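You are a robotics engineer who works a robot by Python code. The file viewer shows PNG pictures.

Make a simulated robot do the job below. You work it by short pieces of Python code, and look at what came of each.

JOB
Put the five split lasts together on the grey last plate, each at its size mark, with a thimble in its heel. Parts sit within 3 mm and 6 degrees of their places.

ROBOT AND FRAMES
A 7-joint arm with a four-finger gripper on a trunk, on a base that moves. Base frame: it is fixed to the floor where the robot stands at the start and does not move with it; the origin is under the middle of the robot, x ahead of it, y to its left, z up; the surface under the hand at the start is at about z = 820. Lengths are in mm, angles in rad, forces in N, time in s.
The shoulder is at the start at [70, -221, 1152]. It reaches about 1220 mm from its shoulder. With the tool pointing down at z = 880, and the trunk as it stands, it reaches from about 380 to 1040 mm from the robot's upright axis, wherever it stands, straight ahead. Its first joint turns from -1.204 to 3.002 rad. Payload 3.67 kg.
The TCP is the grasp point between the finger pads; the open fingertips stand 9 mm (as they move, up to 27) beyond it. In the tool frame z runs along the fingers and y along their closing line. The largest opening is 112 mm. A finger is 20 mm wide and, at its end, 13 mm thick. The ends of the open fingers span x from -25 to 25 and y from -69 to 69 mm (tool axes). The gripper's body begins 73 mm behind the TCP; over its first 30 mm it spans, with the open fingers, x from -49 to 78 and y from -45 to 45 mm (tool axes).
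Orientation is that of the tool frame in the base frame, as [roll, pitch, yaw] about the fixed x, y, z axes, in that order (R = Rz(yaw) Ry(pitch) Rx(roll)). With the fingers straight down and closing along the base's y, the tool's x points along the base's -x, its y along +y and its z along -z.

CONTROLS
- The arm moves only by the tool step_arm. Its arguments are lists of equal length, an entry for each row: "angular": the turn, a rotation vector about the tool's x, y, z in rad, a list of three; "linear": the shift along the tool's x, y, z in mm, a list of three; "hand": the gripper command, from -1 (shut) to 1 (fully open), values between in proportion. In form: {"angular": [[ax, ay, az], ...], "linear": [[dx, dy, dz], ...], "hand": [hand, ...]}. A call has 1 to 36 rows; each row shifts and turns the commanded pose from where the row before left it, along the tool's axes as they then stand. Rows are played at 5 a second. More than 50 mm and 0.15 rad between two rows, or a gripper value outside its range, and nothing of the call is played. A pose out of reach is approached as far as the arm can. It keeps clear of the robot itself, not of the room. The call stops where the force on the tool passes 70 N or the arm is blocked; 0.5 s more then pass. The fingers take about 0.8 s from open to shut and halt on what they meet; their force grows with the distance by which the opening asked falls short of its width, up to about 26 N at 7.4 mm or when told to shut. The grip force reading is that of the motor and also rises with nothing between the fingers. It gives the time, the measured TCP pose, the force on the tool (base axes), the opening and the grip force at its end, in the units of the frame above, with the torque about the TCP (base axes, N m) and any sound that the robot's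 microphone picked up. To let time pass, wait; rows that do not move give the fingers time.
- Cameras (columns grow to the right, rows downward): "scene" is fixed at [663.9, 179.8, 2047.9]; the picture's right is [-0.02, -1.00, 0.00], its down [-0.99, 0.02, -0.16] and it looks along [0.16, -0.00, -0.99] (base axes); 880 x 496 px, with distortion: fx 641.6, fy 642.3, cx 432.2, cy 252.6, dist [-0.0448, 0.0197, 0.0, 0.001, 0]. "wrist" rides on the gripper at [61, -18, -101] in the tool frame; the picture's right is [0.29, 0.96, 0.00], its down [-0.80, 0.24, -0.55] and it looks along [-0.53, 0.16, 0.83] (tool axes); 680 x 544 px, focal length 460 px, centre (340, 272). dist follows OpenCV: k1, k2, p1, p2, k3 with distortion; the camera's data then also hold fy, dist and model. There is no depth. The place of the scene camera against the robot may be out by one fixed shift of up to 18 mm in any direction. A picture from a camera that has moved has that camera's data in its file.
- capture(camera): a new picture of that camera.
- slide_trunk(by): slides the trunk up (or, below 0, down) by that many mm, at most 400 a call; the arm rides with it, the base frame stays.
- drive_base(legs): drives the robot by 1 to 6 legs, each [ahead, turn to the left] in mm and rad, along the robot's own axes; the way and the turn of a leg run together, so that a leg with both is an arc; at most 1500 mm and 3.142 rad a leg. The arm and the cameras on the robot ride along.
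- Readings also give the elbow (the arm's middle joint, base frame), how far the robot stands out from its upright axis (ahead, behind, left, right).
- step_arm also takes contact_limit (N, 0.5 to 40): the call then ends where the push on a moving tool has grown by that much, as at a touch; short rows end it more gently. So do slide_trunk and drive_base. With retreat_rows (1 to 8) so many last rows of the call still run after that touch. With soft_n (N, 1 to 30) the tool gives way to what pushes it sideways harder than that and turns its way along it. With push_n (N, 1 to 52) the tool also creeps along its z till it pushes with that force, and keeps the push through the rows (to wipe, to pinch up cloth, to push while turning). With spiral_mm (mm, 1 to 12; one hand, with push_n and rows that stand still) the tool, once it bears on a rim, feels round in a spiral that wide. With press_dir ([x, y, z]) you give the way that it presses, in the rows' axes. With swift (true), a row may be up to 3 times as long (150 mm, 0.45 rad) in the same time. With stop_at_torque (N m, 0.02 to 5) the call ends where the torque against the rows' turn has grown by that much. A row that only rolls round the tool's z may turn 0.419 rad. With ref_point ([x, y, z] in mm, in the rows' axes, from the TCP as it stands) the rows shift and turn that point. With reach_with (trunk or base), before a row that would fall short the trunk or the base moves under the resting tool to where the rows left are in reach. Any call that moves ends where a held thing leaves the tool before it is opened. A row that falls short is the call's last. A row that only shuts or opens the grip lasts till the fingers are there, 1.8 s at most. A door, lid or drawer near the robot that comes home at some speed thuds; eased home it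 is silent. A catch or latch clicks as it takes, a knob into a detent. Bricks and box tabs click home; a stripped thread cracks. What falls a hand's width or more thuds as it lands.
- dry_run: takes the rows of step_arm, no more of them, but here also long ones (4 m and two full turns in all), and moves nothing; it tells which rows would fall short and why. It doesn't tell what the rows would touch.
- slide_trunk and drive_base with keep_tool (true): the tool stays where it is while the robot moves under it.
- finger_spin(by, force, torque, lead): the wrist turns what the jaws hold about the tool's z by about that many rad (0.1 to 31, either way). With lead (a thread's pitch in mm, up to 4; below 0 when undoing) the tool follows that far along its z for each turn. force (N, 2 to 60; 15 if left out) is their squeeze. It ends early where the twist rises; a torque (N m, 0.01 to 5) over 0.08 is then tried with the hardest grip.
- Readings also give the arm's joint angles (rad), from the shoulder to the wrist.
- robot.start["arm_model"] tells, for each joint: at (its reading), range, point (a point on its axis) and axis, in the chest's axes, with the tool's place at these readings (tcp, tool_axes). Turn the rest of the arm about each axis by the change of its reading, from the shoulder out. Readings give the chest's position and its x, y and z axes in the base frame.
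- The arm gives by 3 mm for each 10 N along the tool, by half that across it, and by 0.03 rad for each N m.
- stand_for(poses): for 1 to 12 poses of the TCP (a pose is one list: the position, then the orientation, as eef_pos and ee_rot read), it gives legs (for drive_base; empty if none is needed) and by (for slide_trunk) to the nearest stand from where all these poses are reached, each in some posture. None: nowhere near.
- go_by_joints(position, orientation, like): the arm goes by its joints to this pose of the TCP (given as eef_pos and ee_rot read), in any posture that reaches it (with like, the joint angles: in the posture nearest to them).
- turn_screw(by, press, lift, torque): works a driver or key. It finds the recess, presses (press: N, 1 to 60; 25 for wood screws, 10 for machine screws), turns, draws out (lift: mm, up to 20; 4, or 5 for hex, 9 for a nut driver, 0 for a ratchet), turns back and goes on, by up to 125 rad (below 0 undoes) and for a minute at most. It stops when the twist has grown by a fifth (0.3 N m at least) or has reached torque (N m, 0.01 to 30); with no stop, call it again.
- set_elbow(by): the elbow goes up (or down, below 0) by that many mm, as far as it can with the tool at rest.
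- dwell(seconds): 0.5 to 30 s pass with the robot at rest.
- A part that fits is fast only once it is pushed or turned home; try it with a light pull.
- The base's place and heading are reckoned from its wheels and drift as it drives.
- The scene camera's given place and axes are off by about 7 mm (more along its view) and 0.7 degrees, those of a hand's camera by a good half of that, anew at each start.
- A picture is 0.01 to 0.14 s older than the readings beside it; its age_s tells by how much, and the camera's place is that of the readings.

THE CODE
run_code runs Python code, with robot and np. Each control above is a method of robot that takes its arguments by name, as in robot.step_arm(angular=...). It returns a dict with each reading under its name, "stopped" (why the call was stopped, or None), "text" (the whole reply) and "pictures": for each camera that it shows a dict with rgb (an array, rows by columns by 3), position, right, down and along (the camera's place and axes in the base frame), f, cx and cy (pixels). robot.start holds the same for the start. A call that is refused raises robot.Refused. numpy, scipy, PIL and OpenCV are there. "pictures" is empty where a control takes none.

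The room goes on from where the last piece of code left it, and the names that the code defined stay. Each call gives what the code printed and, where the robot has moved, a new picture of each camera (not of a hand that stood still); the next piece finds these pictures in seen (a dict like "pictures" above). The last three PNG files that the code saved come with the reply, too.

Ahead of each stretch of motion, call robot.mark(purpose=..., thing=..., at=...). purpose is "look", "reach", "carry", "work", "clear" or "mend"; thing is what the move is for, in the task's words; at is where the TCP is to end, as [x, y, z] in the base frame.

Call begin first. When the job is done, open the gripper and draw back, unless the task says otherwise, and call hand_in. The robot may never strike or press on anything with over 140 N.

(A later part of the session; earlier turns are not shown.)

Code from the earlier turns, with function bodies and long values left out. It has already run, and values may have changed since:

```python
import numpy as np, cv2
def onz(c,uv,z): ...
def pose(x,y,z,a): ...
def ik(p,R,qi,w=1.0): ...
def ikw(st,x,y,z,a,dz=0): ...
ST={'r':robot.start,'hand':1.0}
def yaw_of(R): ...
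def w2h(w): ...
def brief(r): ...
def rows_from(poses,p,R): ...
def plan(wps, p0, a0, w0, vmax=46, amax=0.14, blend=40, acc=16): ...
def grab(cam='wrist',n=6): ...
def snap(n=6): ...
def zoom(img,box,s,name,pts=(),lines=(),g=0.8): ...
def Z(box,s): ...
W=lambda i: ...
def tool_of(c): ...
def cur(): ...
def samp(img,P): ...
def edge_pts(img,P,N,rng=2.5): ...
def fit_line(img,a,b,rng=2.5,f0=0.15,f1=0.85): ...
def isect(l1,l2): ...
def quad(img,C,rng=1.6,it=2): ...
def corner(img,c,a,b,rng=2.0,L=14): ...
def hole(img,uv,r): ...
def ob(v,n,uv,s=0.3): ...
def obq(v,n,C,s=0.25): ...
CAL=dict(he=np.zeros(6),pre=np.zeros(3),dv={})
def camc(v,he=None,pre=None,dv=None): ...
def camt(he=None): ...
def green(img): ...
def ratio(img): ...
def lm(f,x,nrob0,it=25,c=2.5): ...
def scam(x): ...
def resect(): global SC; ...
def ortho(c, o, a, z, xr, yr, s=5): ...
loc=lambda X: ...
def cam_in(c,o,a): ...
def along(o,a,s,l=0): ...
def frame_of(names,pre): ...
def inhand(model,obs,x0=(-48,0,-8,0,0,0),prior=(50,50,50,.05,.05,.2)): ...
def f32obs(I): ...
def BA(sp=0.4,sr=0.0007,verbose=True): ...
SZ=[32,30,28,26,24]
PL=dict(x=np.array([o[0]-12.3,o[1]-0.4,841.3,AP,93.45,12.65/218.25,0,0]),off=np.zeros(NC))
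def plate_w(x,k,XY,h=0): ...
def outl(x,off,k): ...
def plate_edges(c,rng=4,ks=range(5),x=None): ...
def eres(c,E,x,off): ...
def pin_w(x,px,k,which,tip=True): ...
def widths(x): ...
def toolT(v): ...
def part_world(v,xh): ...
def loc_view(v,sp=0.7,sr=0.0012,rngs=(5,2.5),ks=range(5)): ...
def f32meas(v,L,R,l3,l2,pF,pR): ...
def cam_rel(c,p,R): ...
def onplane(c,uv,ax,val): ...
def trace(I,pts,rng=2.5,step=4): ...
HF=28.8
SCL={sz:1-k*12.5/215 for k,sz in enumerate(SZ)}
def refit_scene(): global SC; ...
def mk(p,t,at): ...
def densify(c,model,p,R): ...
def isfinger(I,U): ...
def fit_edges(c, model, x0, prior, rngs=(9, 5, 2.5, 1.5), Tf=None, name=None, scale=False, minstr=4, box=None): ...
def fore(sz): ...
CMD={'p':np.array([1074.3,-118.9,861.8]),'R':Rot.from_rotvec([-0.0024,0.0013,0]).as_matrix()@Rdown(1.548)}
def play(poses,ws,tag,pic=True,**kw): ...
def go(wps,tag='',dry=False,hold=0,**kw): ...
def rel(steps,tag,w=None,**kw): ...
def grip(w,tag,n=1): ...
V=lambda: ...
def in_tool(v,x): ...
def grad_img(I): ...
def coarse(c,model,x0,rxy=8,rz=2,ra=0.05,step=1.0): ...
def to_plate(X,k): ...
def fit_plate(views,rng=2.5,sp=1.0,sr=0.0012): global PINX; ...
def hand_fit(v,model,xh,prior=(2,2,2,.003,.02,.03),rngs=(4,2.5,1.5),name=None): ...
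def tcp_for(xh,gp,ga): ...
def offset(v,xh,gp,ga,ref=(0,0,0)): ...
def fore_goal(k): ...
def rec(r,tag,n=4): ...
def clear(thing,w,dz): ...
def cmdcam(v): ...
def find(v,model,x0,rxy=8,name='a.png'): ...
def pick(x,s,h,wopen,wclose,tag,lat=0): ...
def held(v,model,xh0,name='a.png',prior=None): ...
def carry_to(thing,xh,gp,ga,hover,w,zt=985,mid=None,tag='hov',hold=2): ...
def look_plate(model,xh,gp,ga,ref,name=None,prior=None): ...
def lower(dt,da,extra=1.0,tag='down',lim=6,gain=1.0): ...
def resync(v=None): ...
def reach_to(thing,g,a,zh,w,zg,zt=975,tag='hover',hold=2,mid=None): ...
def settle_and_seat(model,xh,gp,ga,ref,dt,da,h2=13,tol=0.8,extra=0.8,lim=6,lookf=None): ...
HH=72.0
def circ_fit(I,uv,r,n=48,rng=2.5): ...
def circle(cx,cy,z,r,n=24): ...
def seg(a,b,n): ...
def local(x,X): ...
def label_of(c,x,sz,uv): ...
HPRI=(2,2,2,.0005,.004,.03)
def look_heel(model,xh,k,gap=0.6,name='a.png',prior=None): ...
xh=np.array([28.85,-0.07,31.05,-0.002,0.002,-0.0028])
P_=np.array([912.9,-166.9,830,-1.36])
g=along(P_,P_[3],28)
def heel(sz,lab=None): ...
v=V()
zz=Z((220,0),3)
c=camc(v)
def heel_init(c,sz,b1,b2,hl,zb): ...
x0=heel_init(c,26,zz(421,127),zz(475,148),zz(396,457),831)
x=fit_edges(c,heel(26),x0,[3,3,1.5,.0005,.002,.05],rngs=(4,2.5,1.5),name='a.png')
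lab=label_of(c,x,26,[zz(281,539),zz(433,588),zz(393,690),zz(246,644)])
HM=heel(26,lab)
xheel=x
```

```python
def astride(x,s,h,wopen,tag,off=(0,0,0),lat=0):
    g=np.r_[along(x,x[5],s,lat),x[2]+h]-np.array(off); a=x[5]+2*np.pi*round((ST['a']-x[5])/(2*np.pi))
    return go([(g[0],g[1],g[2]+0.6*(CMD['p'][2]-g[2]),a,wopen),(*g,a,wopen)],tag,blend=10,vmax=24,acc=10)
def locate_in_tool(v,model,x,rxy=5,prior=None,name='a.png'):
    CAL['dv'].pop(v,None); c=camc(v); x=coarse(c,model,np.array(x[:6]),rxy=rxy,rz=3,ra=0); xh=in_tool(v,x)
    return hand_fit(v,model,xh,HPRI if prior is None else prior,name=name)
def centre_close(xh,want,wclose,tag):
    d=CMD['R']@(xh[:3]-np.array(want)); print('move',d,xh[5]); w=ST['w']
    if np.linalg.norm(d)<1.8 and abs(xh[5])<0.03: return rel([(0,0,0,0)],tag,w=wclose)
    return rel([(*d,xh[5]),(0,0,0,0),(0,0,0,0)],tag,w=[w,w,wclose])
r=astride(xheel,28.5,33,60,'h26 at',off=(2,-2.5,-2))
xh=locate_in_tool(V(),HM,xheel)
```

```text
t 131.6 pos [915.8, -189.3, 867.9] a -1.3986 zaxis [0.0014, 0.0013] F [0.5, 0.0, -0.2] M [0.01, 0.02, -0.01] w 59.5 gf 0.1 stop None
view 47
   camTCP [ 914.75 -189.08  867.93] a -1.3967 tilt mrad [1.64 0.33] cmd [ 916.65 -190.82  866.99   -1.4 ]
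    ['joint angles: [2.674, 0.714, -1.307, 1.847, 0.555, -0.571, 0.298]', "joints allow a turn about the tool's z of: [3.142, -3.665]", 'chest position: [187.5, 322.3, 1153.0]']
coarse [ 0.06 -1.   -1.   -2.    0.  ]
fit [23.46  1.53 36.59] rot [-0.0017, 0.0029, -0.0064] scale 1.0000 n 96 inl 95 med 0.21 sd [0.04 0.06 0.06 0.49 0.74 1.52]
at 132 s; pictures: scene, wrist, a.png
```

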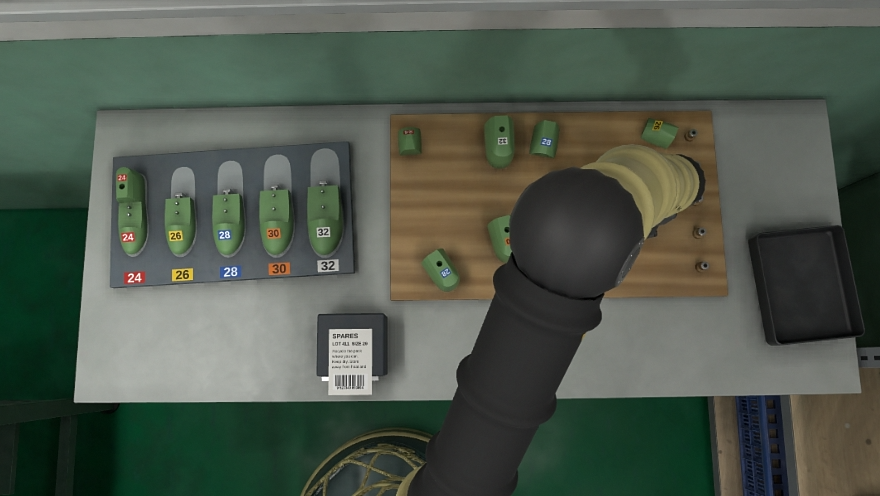

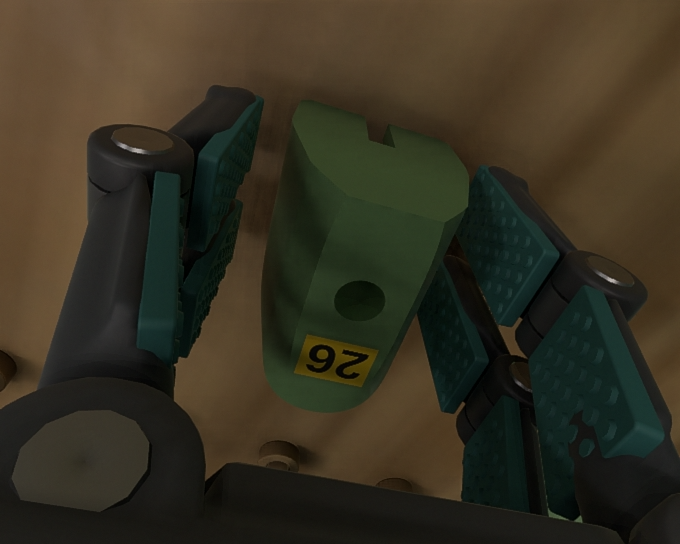

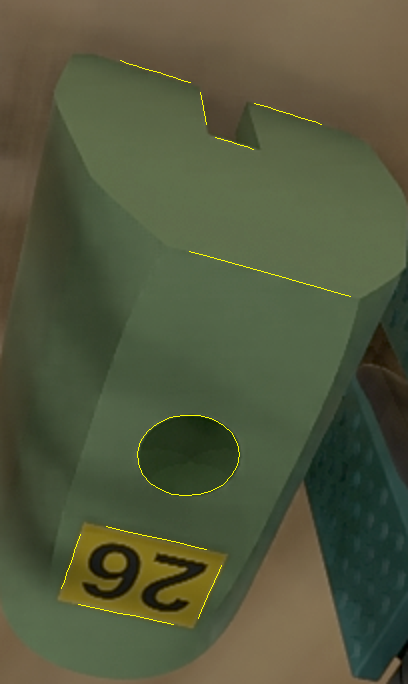

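```python
r=centre_close(xh,(28.5,0,32.5),33,'h26 closed')
xh=held(V(),HM,np.array([28.5,0,32.5,0,0,0]),name='b.png',prior=HPRI)
if 44<r['grip_width']<49:
    gp,ga=fore_goal(3); gp=gp+[1.2,0,0]
    r=carry_to('heel of last 26',xh,gp,ga,31,33,zt=985,hold=3)
    xh,dt,da=look_heel(HM,xh,3)
```

```text
move [ 2.37 -4.7  -4.09] -0.006364725797534291
t 134.0 pos [921.7, -196.6, 861.2] a -1.4076 zaxis [-0.0003, -0.0021] F [-1.6, 1.6, 0.2] M [-0.02, 0.04, -0.04] w 45.5 gf 25.4 stop None
view 48
   camTCP [ 921.31 -196.64  860.71] a -1.4058 tilt mrad [ 0.38 -1.68] cmd [ 919.02 -195.52  862.9    -1.41]
    ['mean force: [-0.11, 0.11, 0.27]', 'joint angles: [2.66, 0.738, -1.302, 1.813, 0.555, -0.578, 0.309]', "joints allow a turn about the tool's z of: [3.142, -3.665]", 'chest position: [187.0, 324.9, 1152.8]']
coarse [ 0.05  1.    3.    2.   -0.05]
fit [32.15  0.08 28.82] rot [-0.0018, 0.0052, -0.0285] scale 1.0000 n 94 inl 89 med 0.23 sd [0.04 0.05 0.05 0.49 0.69 1.45]
t 140.4 pos [1018.0, 669.1, 898.2] a 0.0516 zaxis [0.0032, -0.0044] F [-0.4, 0.7, -1.0] M [0.0, 0.0, 0.0] w 45.5 gf 25.7 stop None
view 49
   camTCP [1015.63  668.34  898.61] a 0.0522 tilt mrad [ 1.63 -4.08] cmd [1017.28  668.81  899.86    0.05]
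    ['mean force: [0.01, 0.13, -1.22]', 'joint angles: [2.213, -0.103, -0.3, 1.506, 0.424, -0.784, 0.279]', "joints allow a turn about the tool's z of: [2.967, -4.189]", 'chest position: [184.1, 326.8, 1152.4]']
loc 49 53 dv [ 2.16  0.32 -0.33] [ 0.02 -0.2   0.08] med px 0.14 sd [0.2  0.1  0.07]
fit [32.2   0.06 28.78] rot [-0.0016, 0.0062, -0.0276] scale 1.0000 n 96 inl 87 med 0.17 sd [0.04 0.06 0.05 0.49 0.66 1.48]
fit [983.92 667.44 840.81] rot [0.0, 0.0001, 0.0294] scale 1.0000 n 45 inl 45 med 0.11 sd [0.05 0.06 0.18 1.   1.   1.81]
needs [ -1.16   0.55 -28.62] da 0.0047 roll,pitch mrad [-5.8   4.47]
at 140 s; pictures: scene, wrist, b.png, a.png
```

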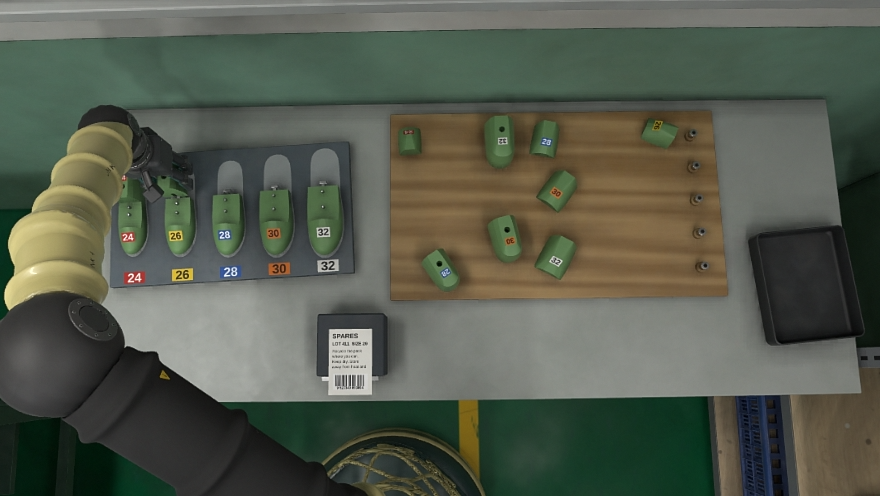

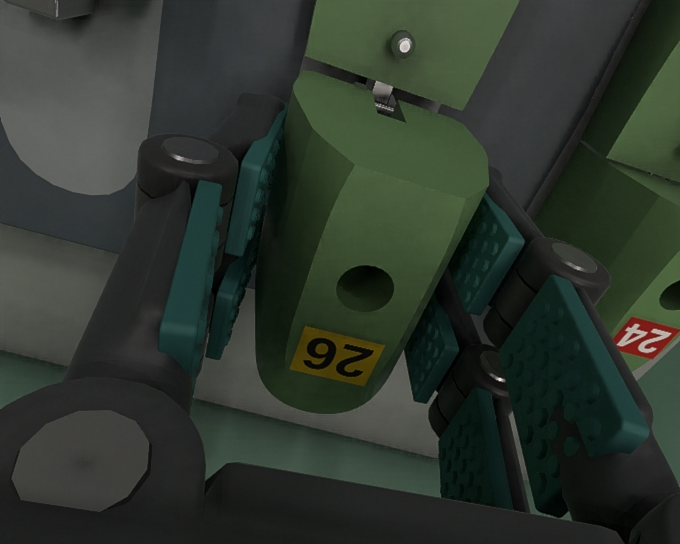

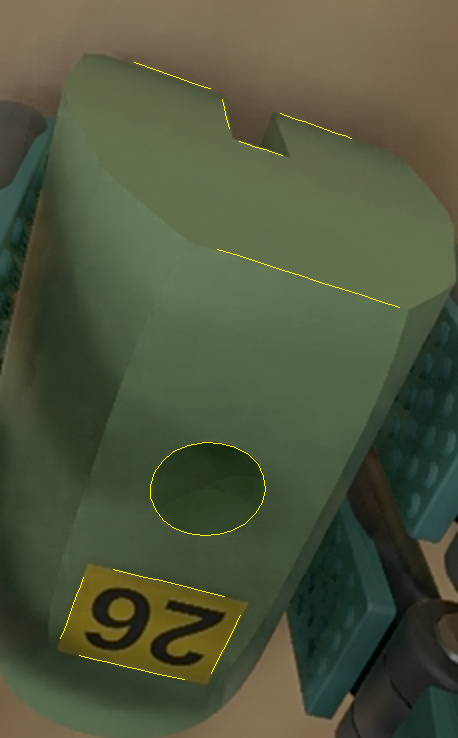

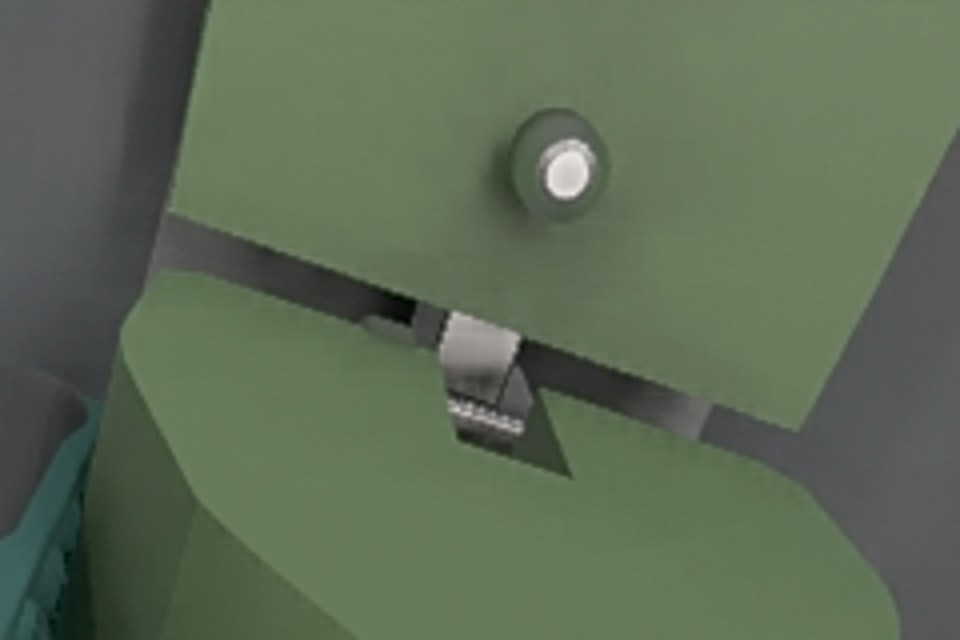

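```python
def heel_step(xh,k,dt,da,leave=0.45):
    s=SCL[SZ[k]]; h=HF*s-4+2.3; dz=-dt[2]-h; u=np.array([np.cos(PL['x'][3]),np.sin(PL['x'][3])])
    d=dt[:2]+u*leave
    rel([(d[0],d[1],-dz*0.35,da),(0,0,-dz*0.35,0),(0,0,-dz*0.3,0),(0,0,0,0)],'hov2',contact_limit=5)
    return look_heel(HM[2:],xh,k,prior=(.1,.1,.1,.0003,.001,.001))
xh,dt,da=heel_step(xh,3,dt,da)
```

```text
t 141.3 pos [1016.4, 669.0, 891.4] a 0.0616 zaxis [0.0023, -0.0045] F [0.5, 0.4, -2.0] M [-0.01, -0.04, -0.02] w 45.5 gf 26.2 stop None
view 50
   camTCP [1015.31  667.78  890.04] a 0.0609 tilt mrad [ 0.38 -3.91] cmd [1016.56  669.51  893.32    0.06]
    ['joint angles: [2.206, -0.099, -0.295, 1.508, 0.424, -0.775, 0.272]', "joints allow a turn about the tool's z of: [2.967, -4.189]", 'chest position: [184.2, 326.8, 1152.4]']
loc 50 57 dv [1.38 1.05 1.77] [-0.14 -0.55 -0.38] med px 0.15 sd [0.19 0.1  0.06]
fit [32.27  0.07 28.73] rot [-0.0015, 0.007, -0.028] scale 1.0000 n 76 inl 75 med 0.20 sd [0.05 0.04 0.05 0.29 0.69 0.83]
fit [983.95 667.48 840.85] rot [-0.0, 0.0001, 0.0303] scale 1.0000 n 46 inl 45 med 0.13 sd [0.05 0.06 0.17 1.   1.   1.78]
needs [  0.05   0.65 -22.17] da -0.0022 roll,pitch mrad [-5.72  6.21]
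at 141 s; pictures: scene, wrist, a.png
```

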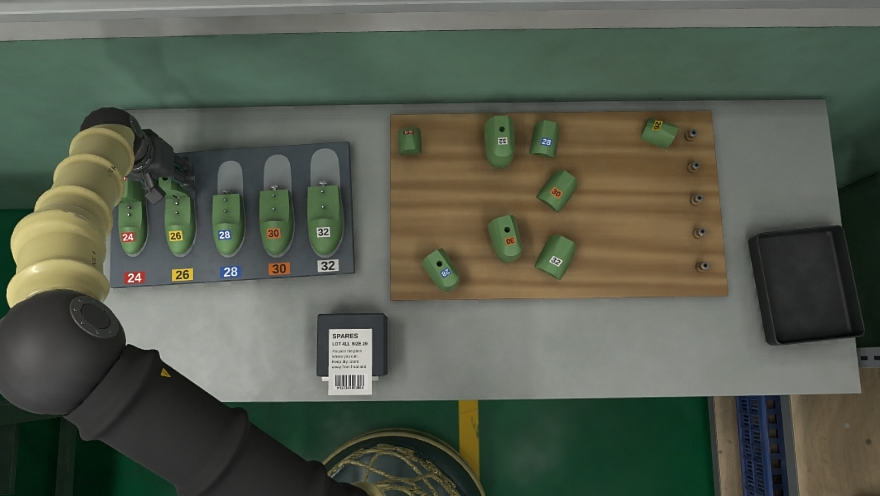

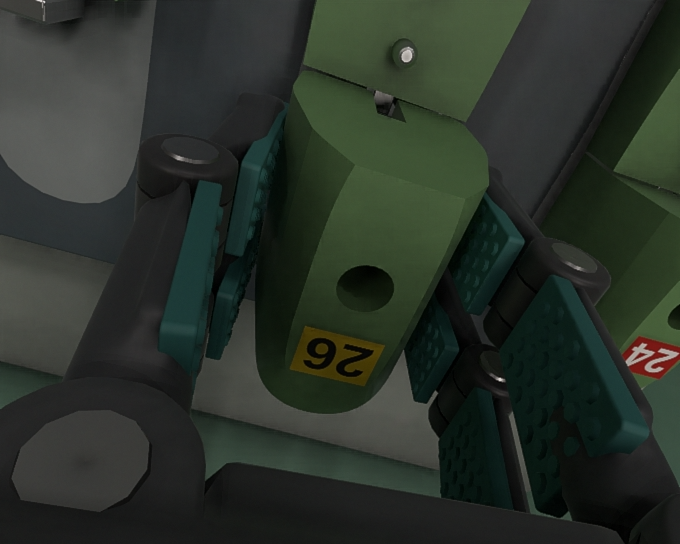

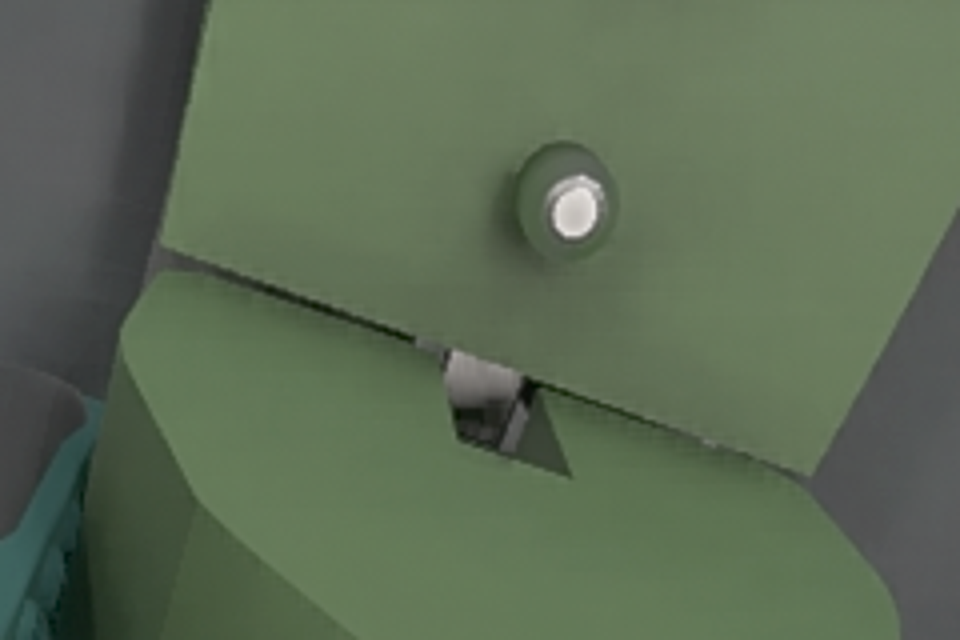

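```python
r=lower(dt,da-0.003,0.8,lim=7,gain=0.9)
xh2,dt,da=look_heel(HM[4:],xh,3)
```

```text
t 143.3 pos [1016.3, 667.8, 867.6] a 0.0536 zaxis [0.0022, -0.0045] F [0.1, -1.0, -1.6] M [-0.01, -0.03, 0.0] w 45.5 gf 25.7 stop None
view 51
   camTCP [1015.3   667.21  869.47] a 0.0529 tilt mrad [ 0.54 -2.87] cmd [1016.61  670.04  870.36    0.05]
    ['joint angles: [2.178, -0.094, -0.29, 1.504, 0.429, -0.747, 0.276]', "joints allow a turn about the tool's z of: [2.967, -4.189]", 'chest position: [184.4, 326.7, 1152.4]']
loc 51 57 dv [ 1.32  1.02 -0.35] [-0.11 -0.55 -0.47] med px 0.16 sd [0.18 0.08 0.06]
fit [32.59  0.01 28.47] rot [-0.0015, 0.0108, -0.0274] scale 1.0000 n 66 inl 66 med 0.15 sd [0.24 0.09 0.2  0.5  2.94 2.1 ]
fit [983.93 667.35 840.69] rot [-0.0, 0.0001, 0.0289] scale 1.0000 n 48 inl 44 med 0.12 sd [0.04 0.05 0.12 1.   0.99 1.49]
needs [0.42 0.94 0.12] da 0.0039 roll,pitch mrad [-4.69  9.73]
at 143 s; pictures: scene, wrist, a.png
```

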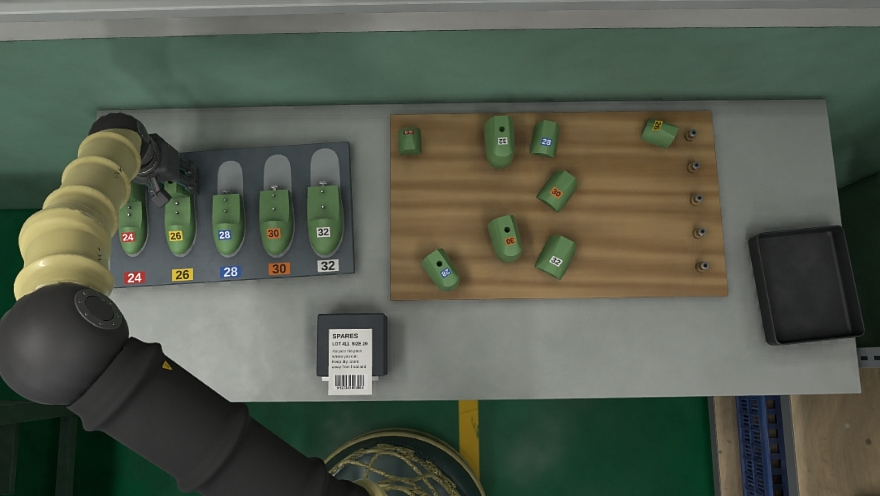

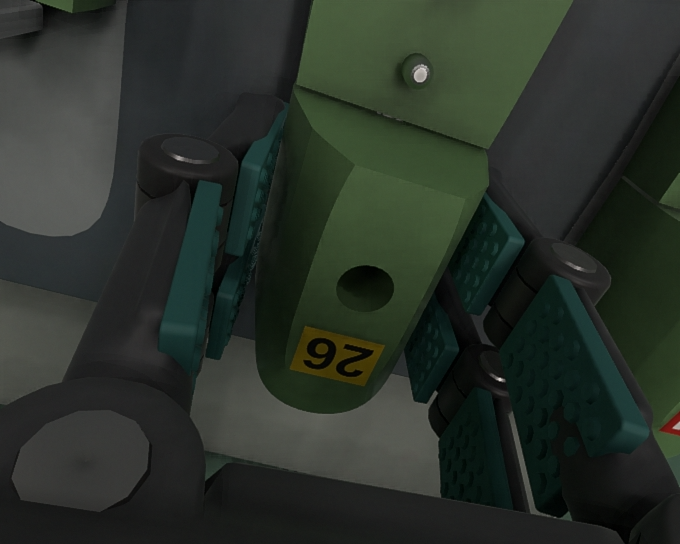

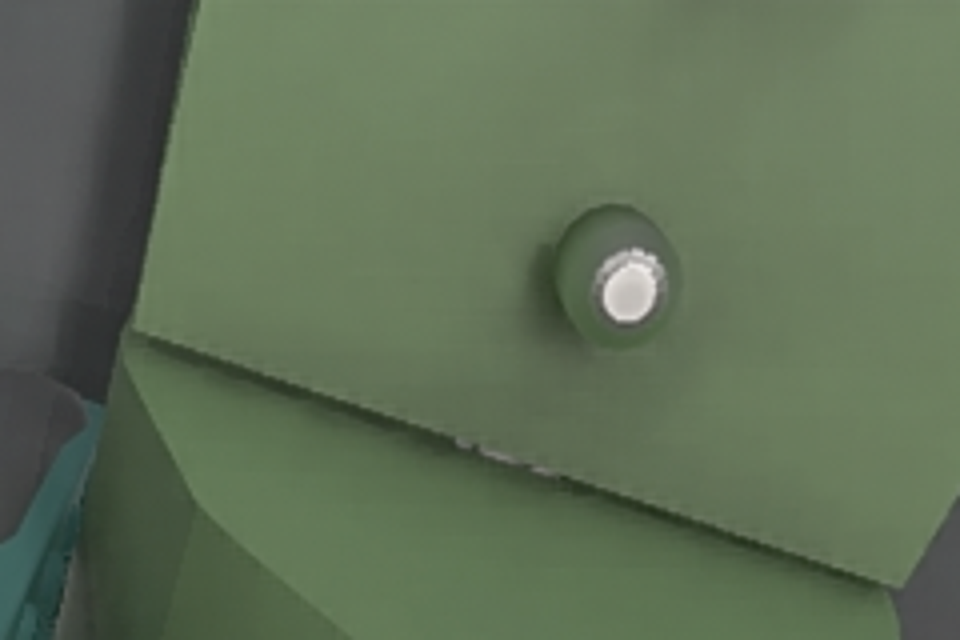

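```python
clear('heel of last 26',58,60)
P_=np.array([855.2,184.5,830,-2.59]); g=along(P_,P_[3],29)
def reach_wp(g,a,zh,w,zt=975):
    p=CMD['p']; a0=ST['a']; u=np.array(g)-p[:2]; L=np.linalg.norm(u); u/=L
    return [(*(p[:2]+u*12),max(zt-10,p[2]+10),a0+0.02*np.sign(a-a0),ST['w']),(*(p[:2]+u*L*0.5),zt+8,(a0+a)/2,w),(*(np.array(g)-u*12),max(zt-15,zh+25),a-0.02*np.sign(a-a0),w),(*g,zh+12,a,w),(*g,zh,a,w)]
go(reach_wp(g,P_[3],936,64),dry=True,blend=45,acc=13)
```

```text
t 144.8 pos [1015.2, 669.0, 929.6] a 0.0536 zaxis [0.0022, -0.0045] F [-0.5, -0.8, 0.3] M [-0.01, -0.04, 0.0] w 58.4 gf 0.1 stop None
    ['joint angles: [2.257, -0.106, -0.302, 1.513, 0.408, -0.819, 0.29]', "joints allow a turn about the tool's z of: [2.443, -4.189]", 'chest position: [184.1, 326.7, 1152.3]']
23 every row is in reach
at 145 s; pictures: scene, wrist
```

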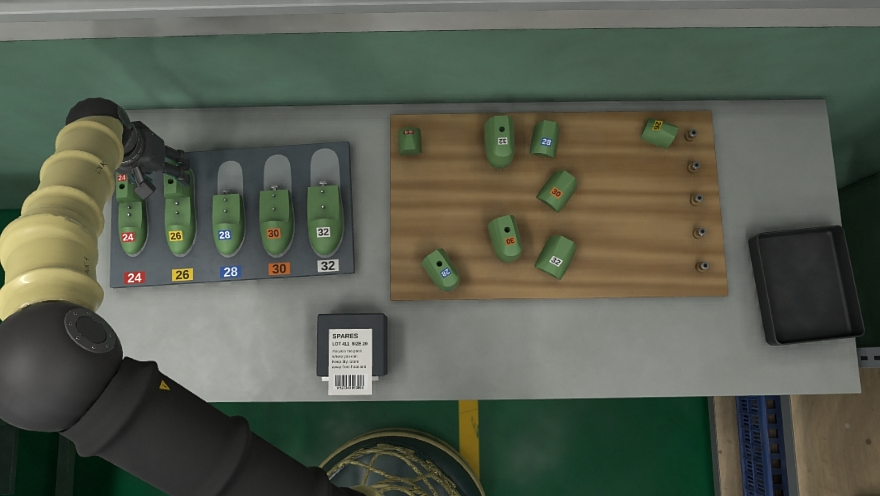

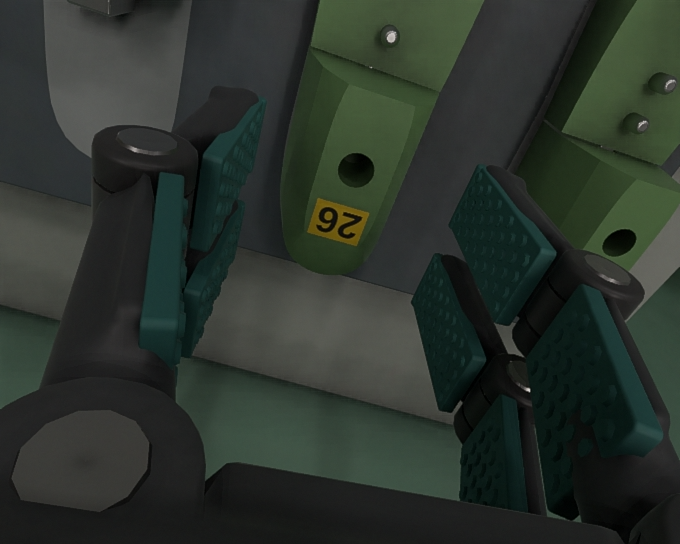

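```python
r=reach_to('heel of last 28',g,P_[3],936,64,862,zt=975,hold=2)
def find_heel(sz,P_,name='a.png'):
    v=V(); c=camc(v); x=coarse(c,heel(sz),np.array([*P_[:2],831,0,0,P_[3]]),rxy=7,rz=3,ra=0.075)
    return fit_edges(c,heel(sz),x,[3,3,1.5,.0005,.002,.05],rngs=(4,2.5,1.5),name=name)
xheel=find_heel(28,P_)
zoom(W(V())['rgb'],(220,0,480,300),3,'b.png',g=0.6)
```

```text
t 149.9 pos [830.7, 167.9, 933.9] a -2.5896 zaxis [0.0043, -0.0051] F [-0.5, -0.4, 0.0] M [0.03, 0.01, 0.02] w 64.3 gf 0.1 stop None
view 53
   camTCP [830.91 167.67 935.15] a -2.5872 tilt mrad [ 5.32 -3.55] cmd [830.5  169.3  936.    -2.59]
    ['mean force: [0.09, -0.16, -0.61]', 'joint angles: [2.416, 0.002, -0.984, 2.37, 1.141, -0.648, 1.443]', "joints allow a turn about the tool's z of: [1.745, -6.109]", 'chest position: [184.2, 326.3, 1152.2]']
coarse [0.06 0.   0.   0.   0.03]
fit [855.38 184.19 830.6 ] rot [0.0, 0.0032, -2.5885] scale 1.0000 n 64 inl 64 med 0.08 sd [0.05 0.09 0.29 0.49 0.95 2.75]
at 150 s; pictures: scene, wrist, a.png, b.png
```

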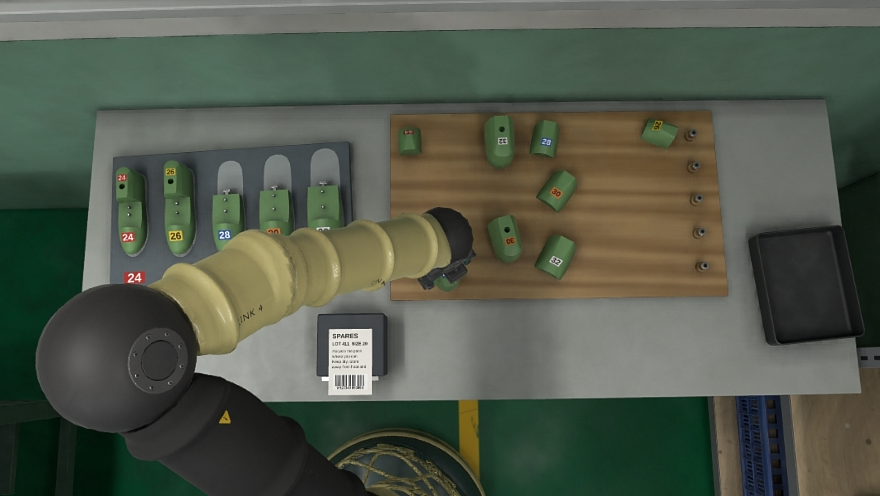

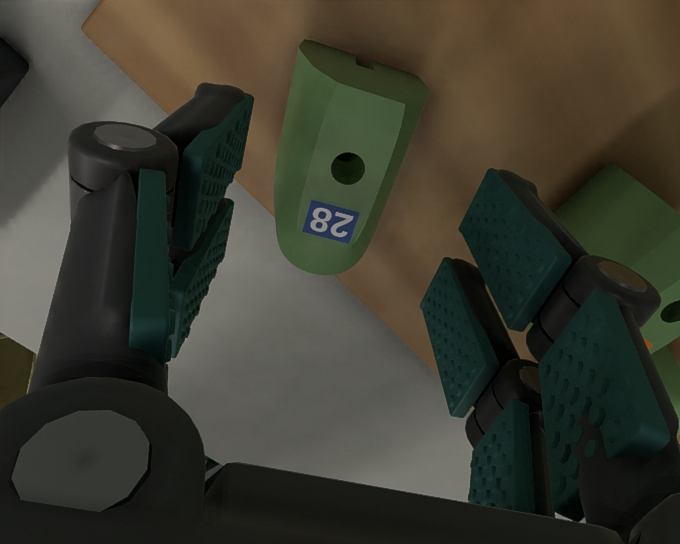

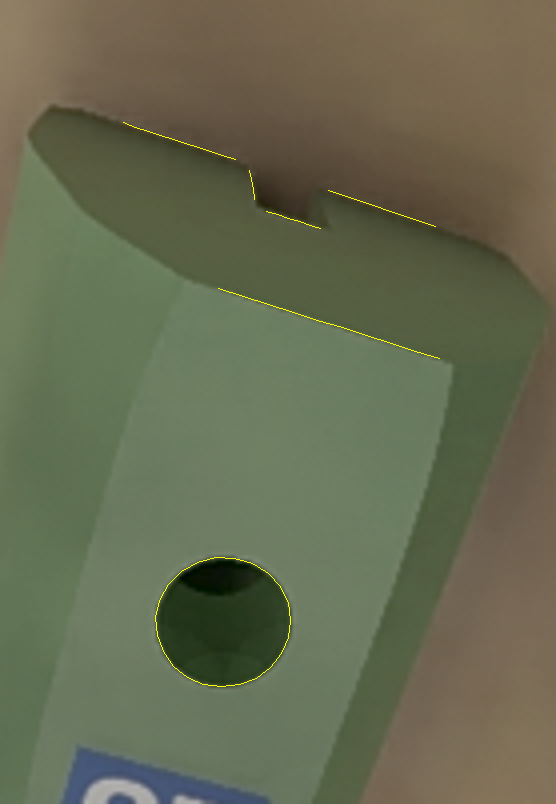

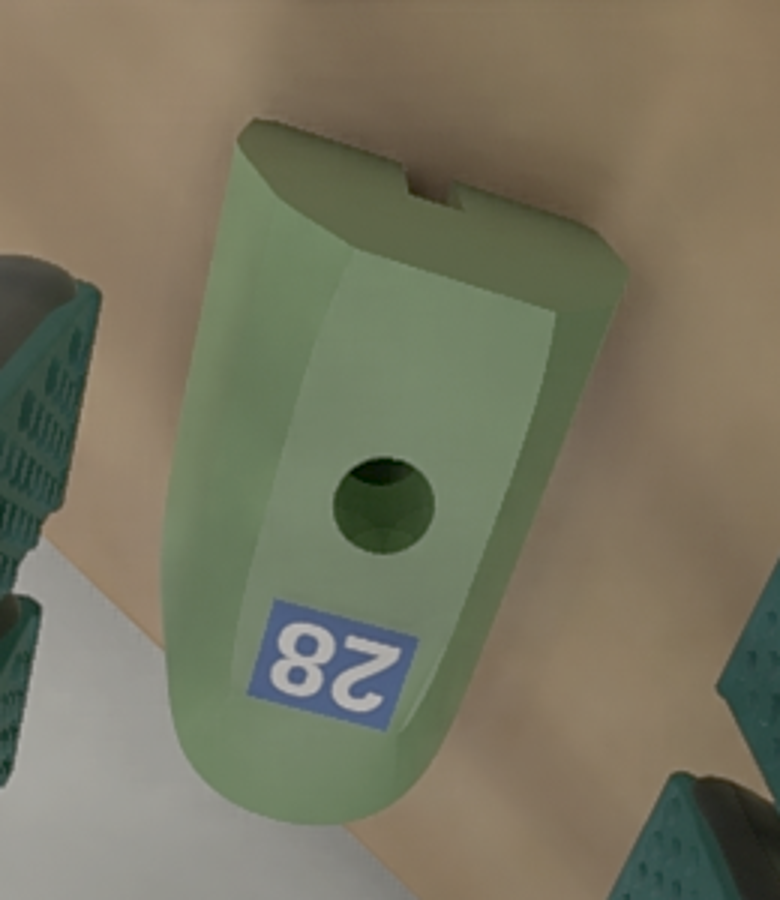

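```python
zz=Z((220,0),3)
lab=label_of(camc(V()),xheel,28,[zz(274,598),zz(419,638),zz(388,732),zz(246,694)]); HM=heel(28,lab)
r=pick(xheel,29.5,33,63,36,'h28 closed')
xh=held(V(),HM,np.array([29.5,0,33,0,0,0]),name='b.png',prior=HPRI)
if 47<r['grip_width']<53 and xh[0]>26.5:
    gp,ga=fore_goal(2); gp=gp+[1.2,0,0]
    r=carry_to('heel of last 28',xh,gp,ga,33,36,zt=975,hold=3)
    xh,dt,da=look_heel(HM,xh,2)
```

```text
label [[37.9, -8.5], [38.0, 8.5], [50.7, 8.8], [50.6, -8.6]]
t 151.7 pos [829.6, 166.3, 861.2] a -2.5856 zaxis [0.0035, -0.0056] F [-1.2, 1.1, 0.2] M [-0.01, 0.01, 0.01] w 49.3 gf 25.9 stop None
view 54
   camTCP [829.52 166.36 860.74] a -2.5854 tilt mrad [ 3.62 -3.9 ] cmd [830.28 168.69 863.6   -2.59]
    ['mean force: [0.11, 0.17, 0.04]', 'joint angles: [2.368, 0.154, -0.862, 2.358, 1.321, -0.489, 1.281]', "joints allow a turn about the tool's z of: [1.745, -6.283]", 'chest position: [184.2, 326.5, 1152.8]']
coarse [ 0.06  0.    0.    2.   -0.03]
fit [30.07  0.53 30.31] rot [-0.0021, 0.0039, -0.0321] scale 1.0000 n 91 inl 80 med 0.17 sd [0.03 0.06 0.05 0.49 0.62 1.34]
t 157.4 pos [1018.4, 571.5, 898.8] a 0.0566 zaxis [-0.002, -0.0007] F [-0.7, -0.4, -1.3] M [-0.01, -0.04, -0.02] w 49.3 gf 26.0 stop None
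view 55
   camTCP [1017.69  572.43  900.98] a 0.0569 tilt mrad [-2.7   1.87] cmd [1018.9   575.06  903.17    0.06]
    ['mean force: [0.22, 0.03, -1.72]', 'joint angles: [2.295, 0.007, -0.314, 1.662, 0.368, -0.691, 0.183]', "joints allow a turn about the tool's z of: [3.316, -4.189]", 'chest position: [184.2, 327.4, 1151.9]']
loc 55 58 dv [ 0.86  0.07 -0.14] [-0.57 -0.43 -0.26] med px 0.16 sd [0.2  0.1  0.07]
fit [30.22  0.5  30.24] rot [-0.0023, 0.0054, -0.0321] scale 1.0000 n 94 inl 83 med 0.18 sd [0.04 0.06 0.05 0.49 0.65 1.39]
fit [987.07 573.29 840.7 ] rot [0.0, 0.0001, 0.0248] scale 1.0000 n 46 inl 46 med 0.11 sd [0.05 0.06 0.18 1.   1.   1.73]
needs [ -0.61   1.98 -29.93] da 0.0002 roll,pitch mrad [-1.02  7.55]
at 157 s; pictures: scene, wrist, b.png, a.png
```

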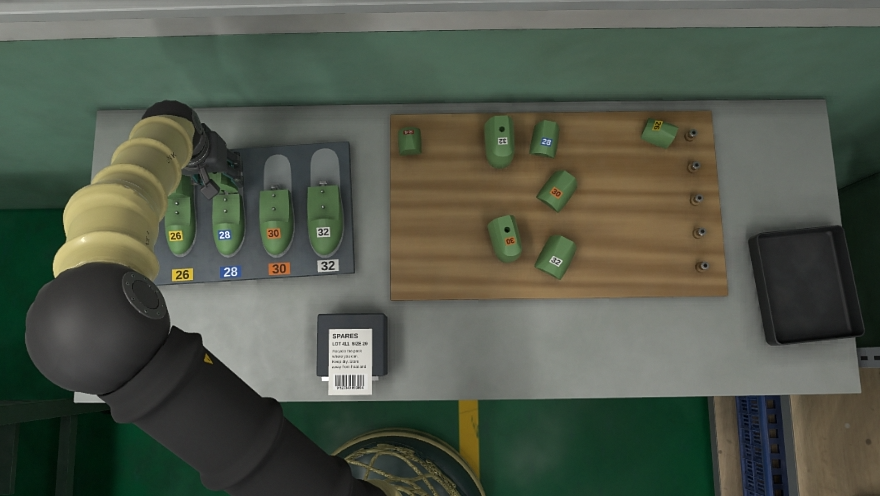

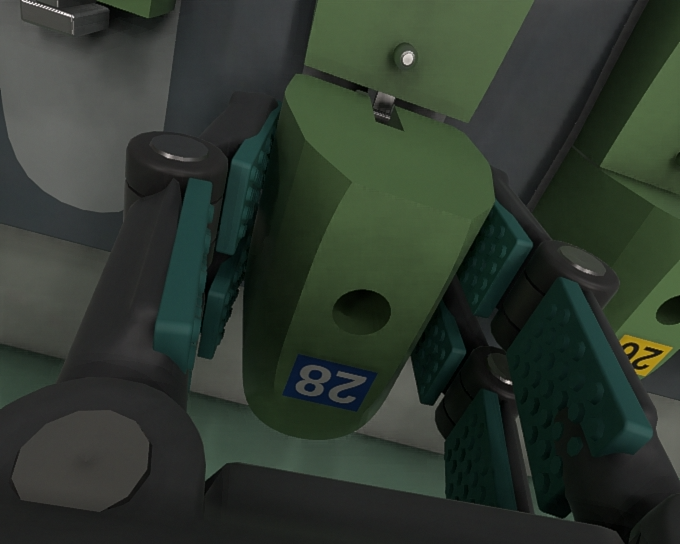

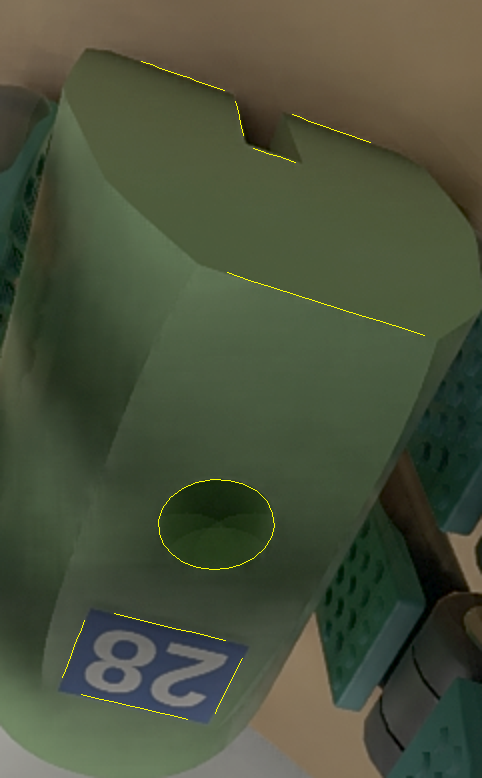

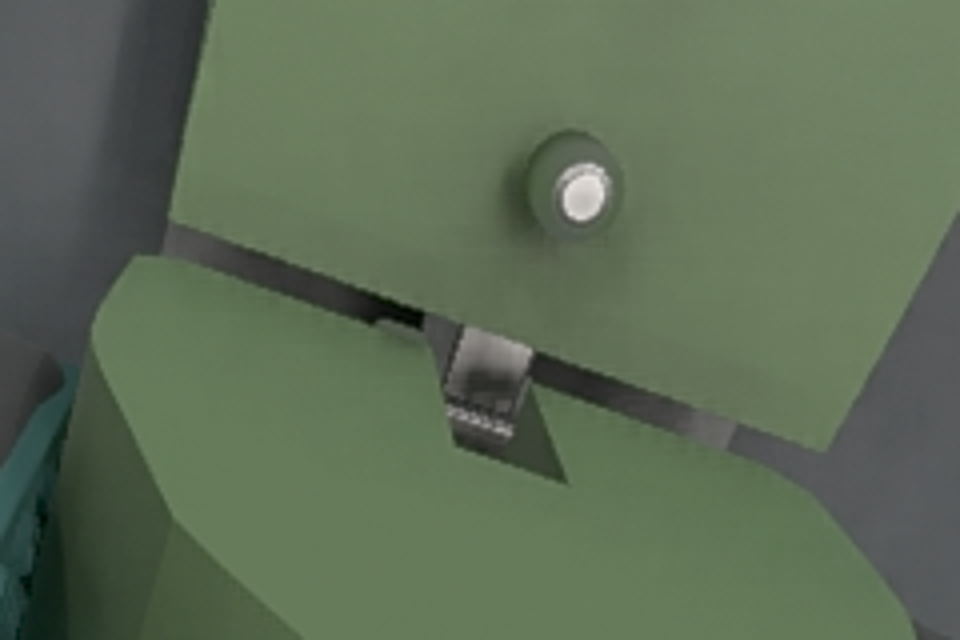

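```python
dt[1]*=0.8
xh,dt,da=heel_step(xh,2,dt,da)
if np.hypot(dt[0],dt[1])<1.0 and not ST['r']['stopped']:
    r=lower(dt,da,1.0,lim=7,gain=0.9); xh2,dt,da=look_heel(HM[4:],xh,2,name='b.png')
```

```text
t 158.4 pos [1017.7, 574.2, 894.7] a 0.0566 zaxis [-0.002, -0.0007] F [1.2, 0.6, -1.6] M [-0.02, 0.0, -0.01] w 49.3 gf 26.0 stop None
view 56
   camTCP [1016.49  572.97  893.67] a 0.0530 tilt mrad [-2.48  0.65] cmd [1018.73  576.66  896.99    0.06]
    ['joint angles: [2.286, 0.005, -0.311, 1.66, 0.37, -0.684, 0.185]', "joints allow a turn about the tool's z of: [3.316, -4.189]", 'chest position: [184.4, 327.4, 1151.9]']
loc 56 55 dv [1.8  1.76 0.78] [ 0.09 -0.35  0.79] med px 0.13 sd [0.2  0.1  0.07]
fit [30.27  0.48 30.2 ] rot [-0.0024, 0.0058, -0.0317] scale 1.0000 n 73 inl 69 med 0.20 sd [0.05 0.04 0.05 0.29 0.69 0.82]
fit [987.34 573.38 840.51] rot [0.0, 0.0001, 0.0219] scale 1.0000 n 46 inl 45 med 0.11 sd [0.05 0.06 0.16 1.   1.   1.7 ]
needs [ -0.05  -0.21 -23.75] da -0.0002 roll,pitch mrad [-1.67  7.87]
t 160.6 pos [1018.3, 575.6, 870.0] a 0.0566 zaxis [-0.002, -0.0007] F [0.1, -0.3, -1.5] M [-0.01, -0.02, 0.02] w 49.3 gf 26.7 stop None
view 57
   camTCP [1017.57  575.69  868.94] a 0.0577 tilt mrad [-1.73  1.98] cmd [1018.69  576.47  872.23    0.06]
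    ['joint angles: [2.251, 0.016, -0.3, 1.651, 0.374, -0.654, 0.183]', "joints allow a turn about the tool's z of: [3.316, -4.189]", 'chest position: [184.1, 327.3, 1151.9]']
loc 57 58 dv [0.64 0.12 0.89] [-0.31  0.05 -0.91] med px 0.19 sd [0.19 0.07 0.06]
fit [30.1   0.55 30.33] rot [-0.0024, 0.0041, -0.033] scale 1.0000 n 65 inl 64 med 0.15 sd [0.26 0.09 0.2  0.5  2.79 2.06]
fit [987.19 574.18 840.43] rot [-0.0, 0.0001, 0.0378] scale 1.0000 n 48 inl 45 med 0.11 sd [0.04 0.05 0.11 1.   0.99 1.42]
needs [-0.3  -0.42  0.91] da 0.0140 roll,pitch mrad [-0.77  5.82]
at 161 s; pictures: scene, wrist, a.png, b.png
```

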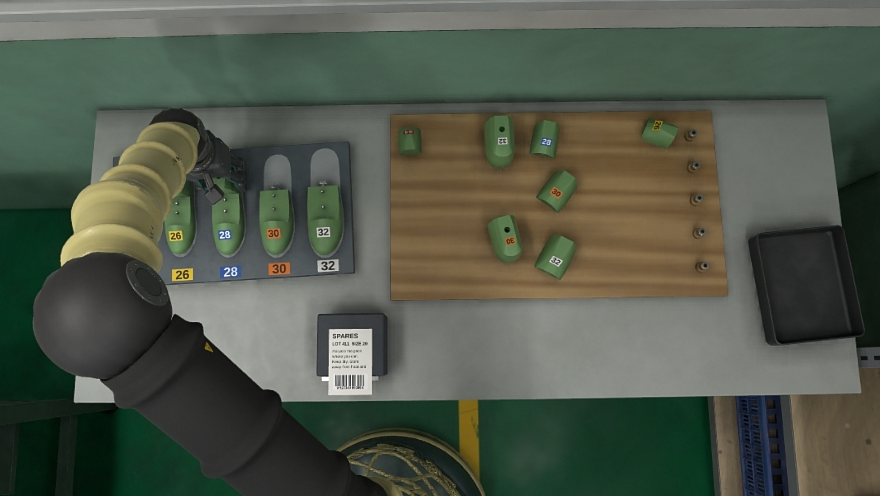

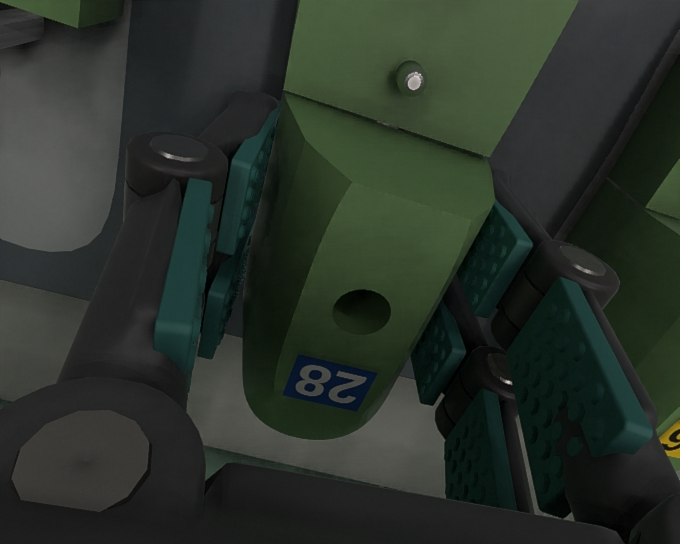

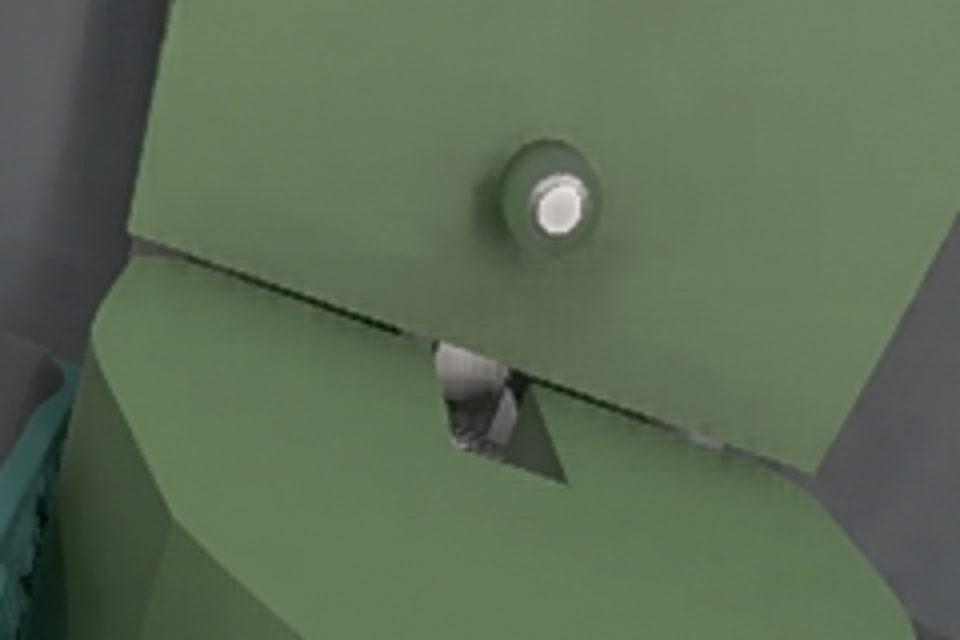

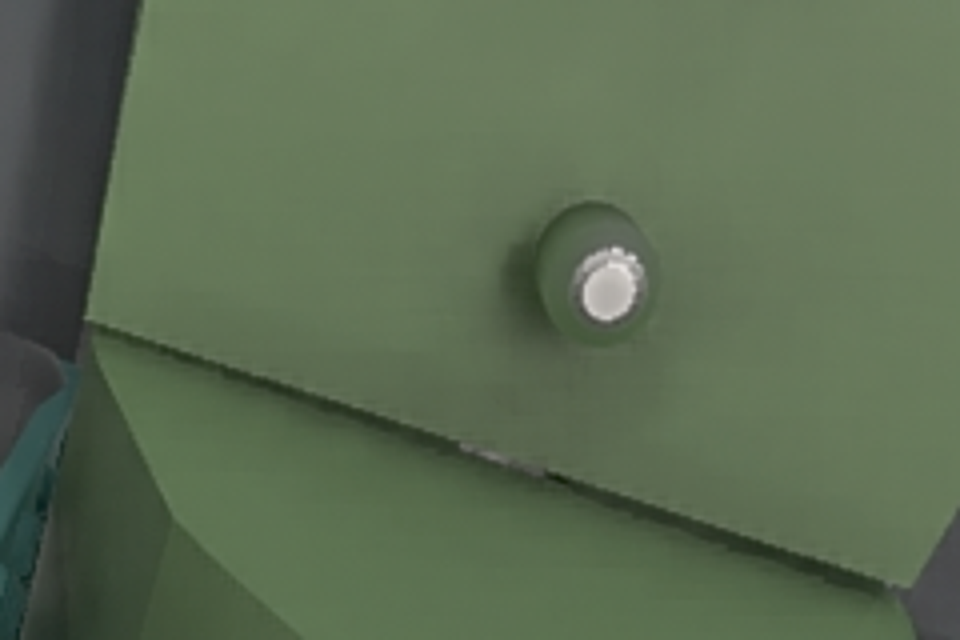

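```python
clear('heel of last 28',62,64)
P_=np.array([916.5,52.4,830,-2.937]); g=along(P_,P_[3],30)
go(reach_wp(g,P_[3],940,67),dry=True,blend=45,acc=13)
r=reach_to('heel of last 30',g,P_[3],940,67,862,zt=975,hold=2)
xheel=find_heel(30,P_)
zoom(W(V())['rgb'],(220,0,480,300),3,'b.png',g=0.6)
```

```text
t 162.1 pos [1020.5, 575.1, 933.3] a 0.0566 zaxis [-0.002, -0.0007] F [0.4, 0.4, 0.1] M [0.01, 0.06, 0.0] w 61.6 gf 0.0 stop None
    ['joint angles: [2.332, -0.014, -0.333, 1.653, 0.374, -0.745, 0.183]', "joints allow a turn about the tool's z of: [3.316, -4.189]", 'chest position: [185.1, 326.8, 1152.5]']
26 every row is in reach
t 167.9 pos [886.7, 47.5, 938.6] a -2.9376 zaxis [0.0021, -0.0002] F [0.8, 0.4, -1.1] M [-0.01, 0.07, -0.01] w 66.8 gf 0.0 stop None
view 59
   camTCP [887.93  46.15 938.46] a -2.9371 tilt mrad [ 3.38 -1.45] cmd [887.13  46.3  940.    -2.94]
    ['mean force: [-0.52, 0.36, -0.33]', 'joint angles: [2.325, 0.185, -1.182, 2.183, 1.094, -0.782, 1.669]', "joints allow a turn about the tool's z of: [1.396, -5.76]", 'chest position: [184.8, 326.5, 1152.9]']
coarse [ 0.06  0.   -2.   -3.   -0.05]
fit [916.67  51.18 829.43] rot [-0.0001, 0.0016, -2.958] scale 1.0000 n 64 inl 47 med 0.28 sd [0.06 0.1  0.29 0.5  1.06 3.32]
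at 168 s; pictures: scene, wrist, a.png, b.png
```

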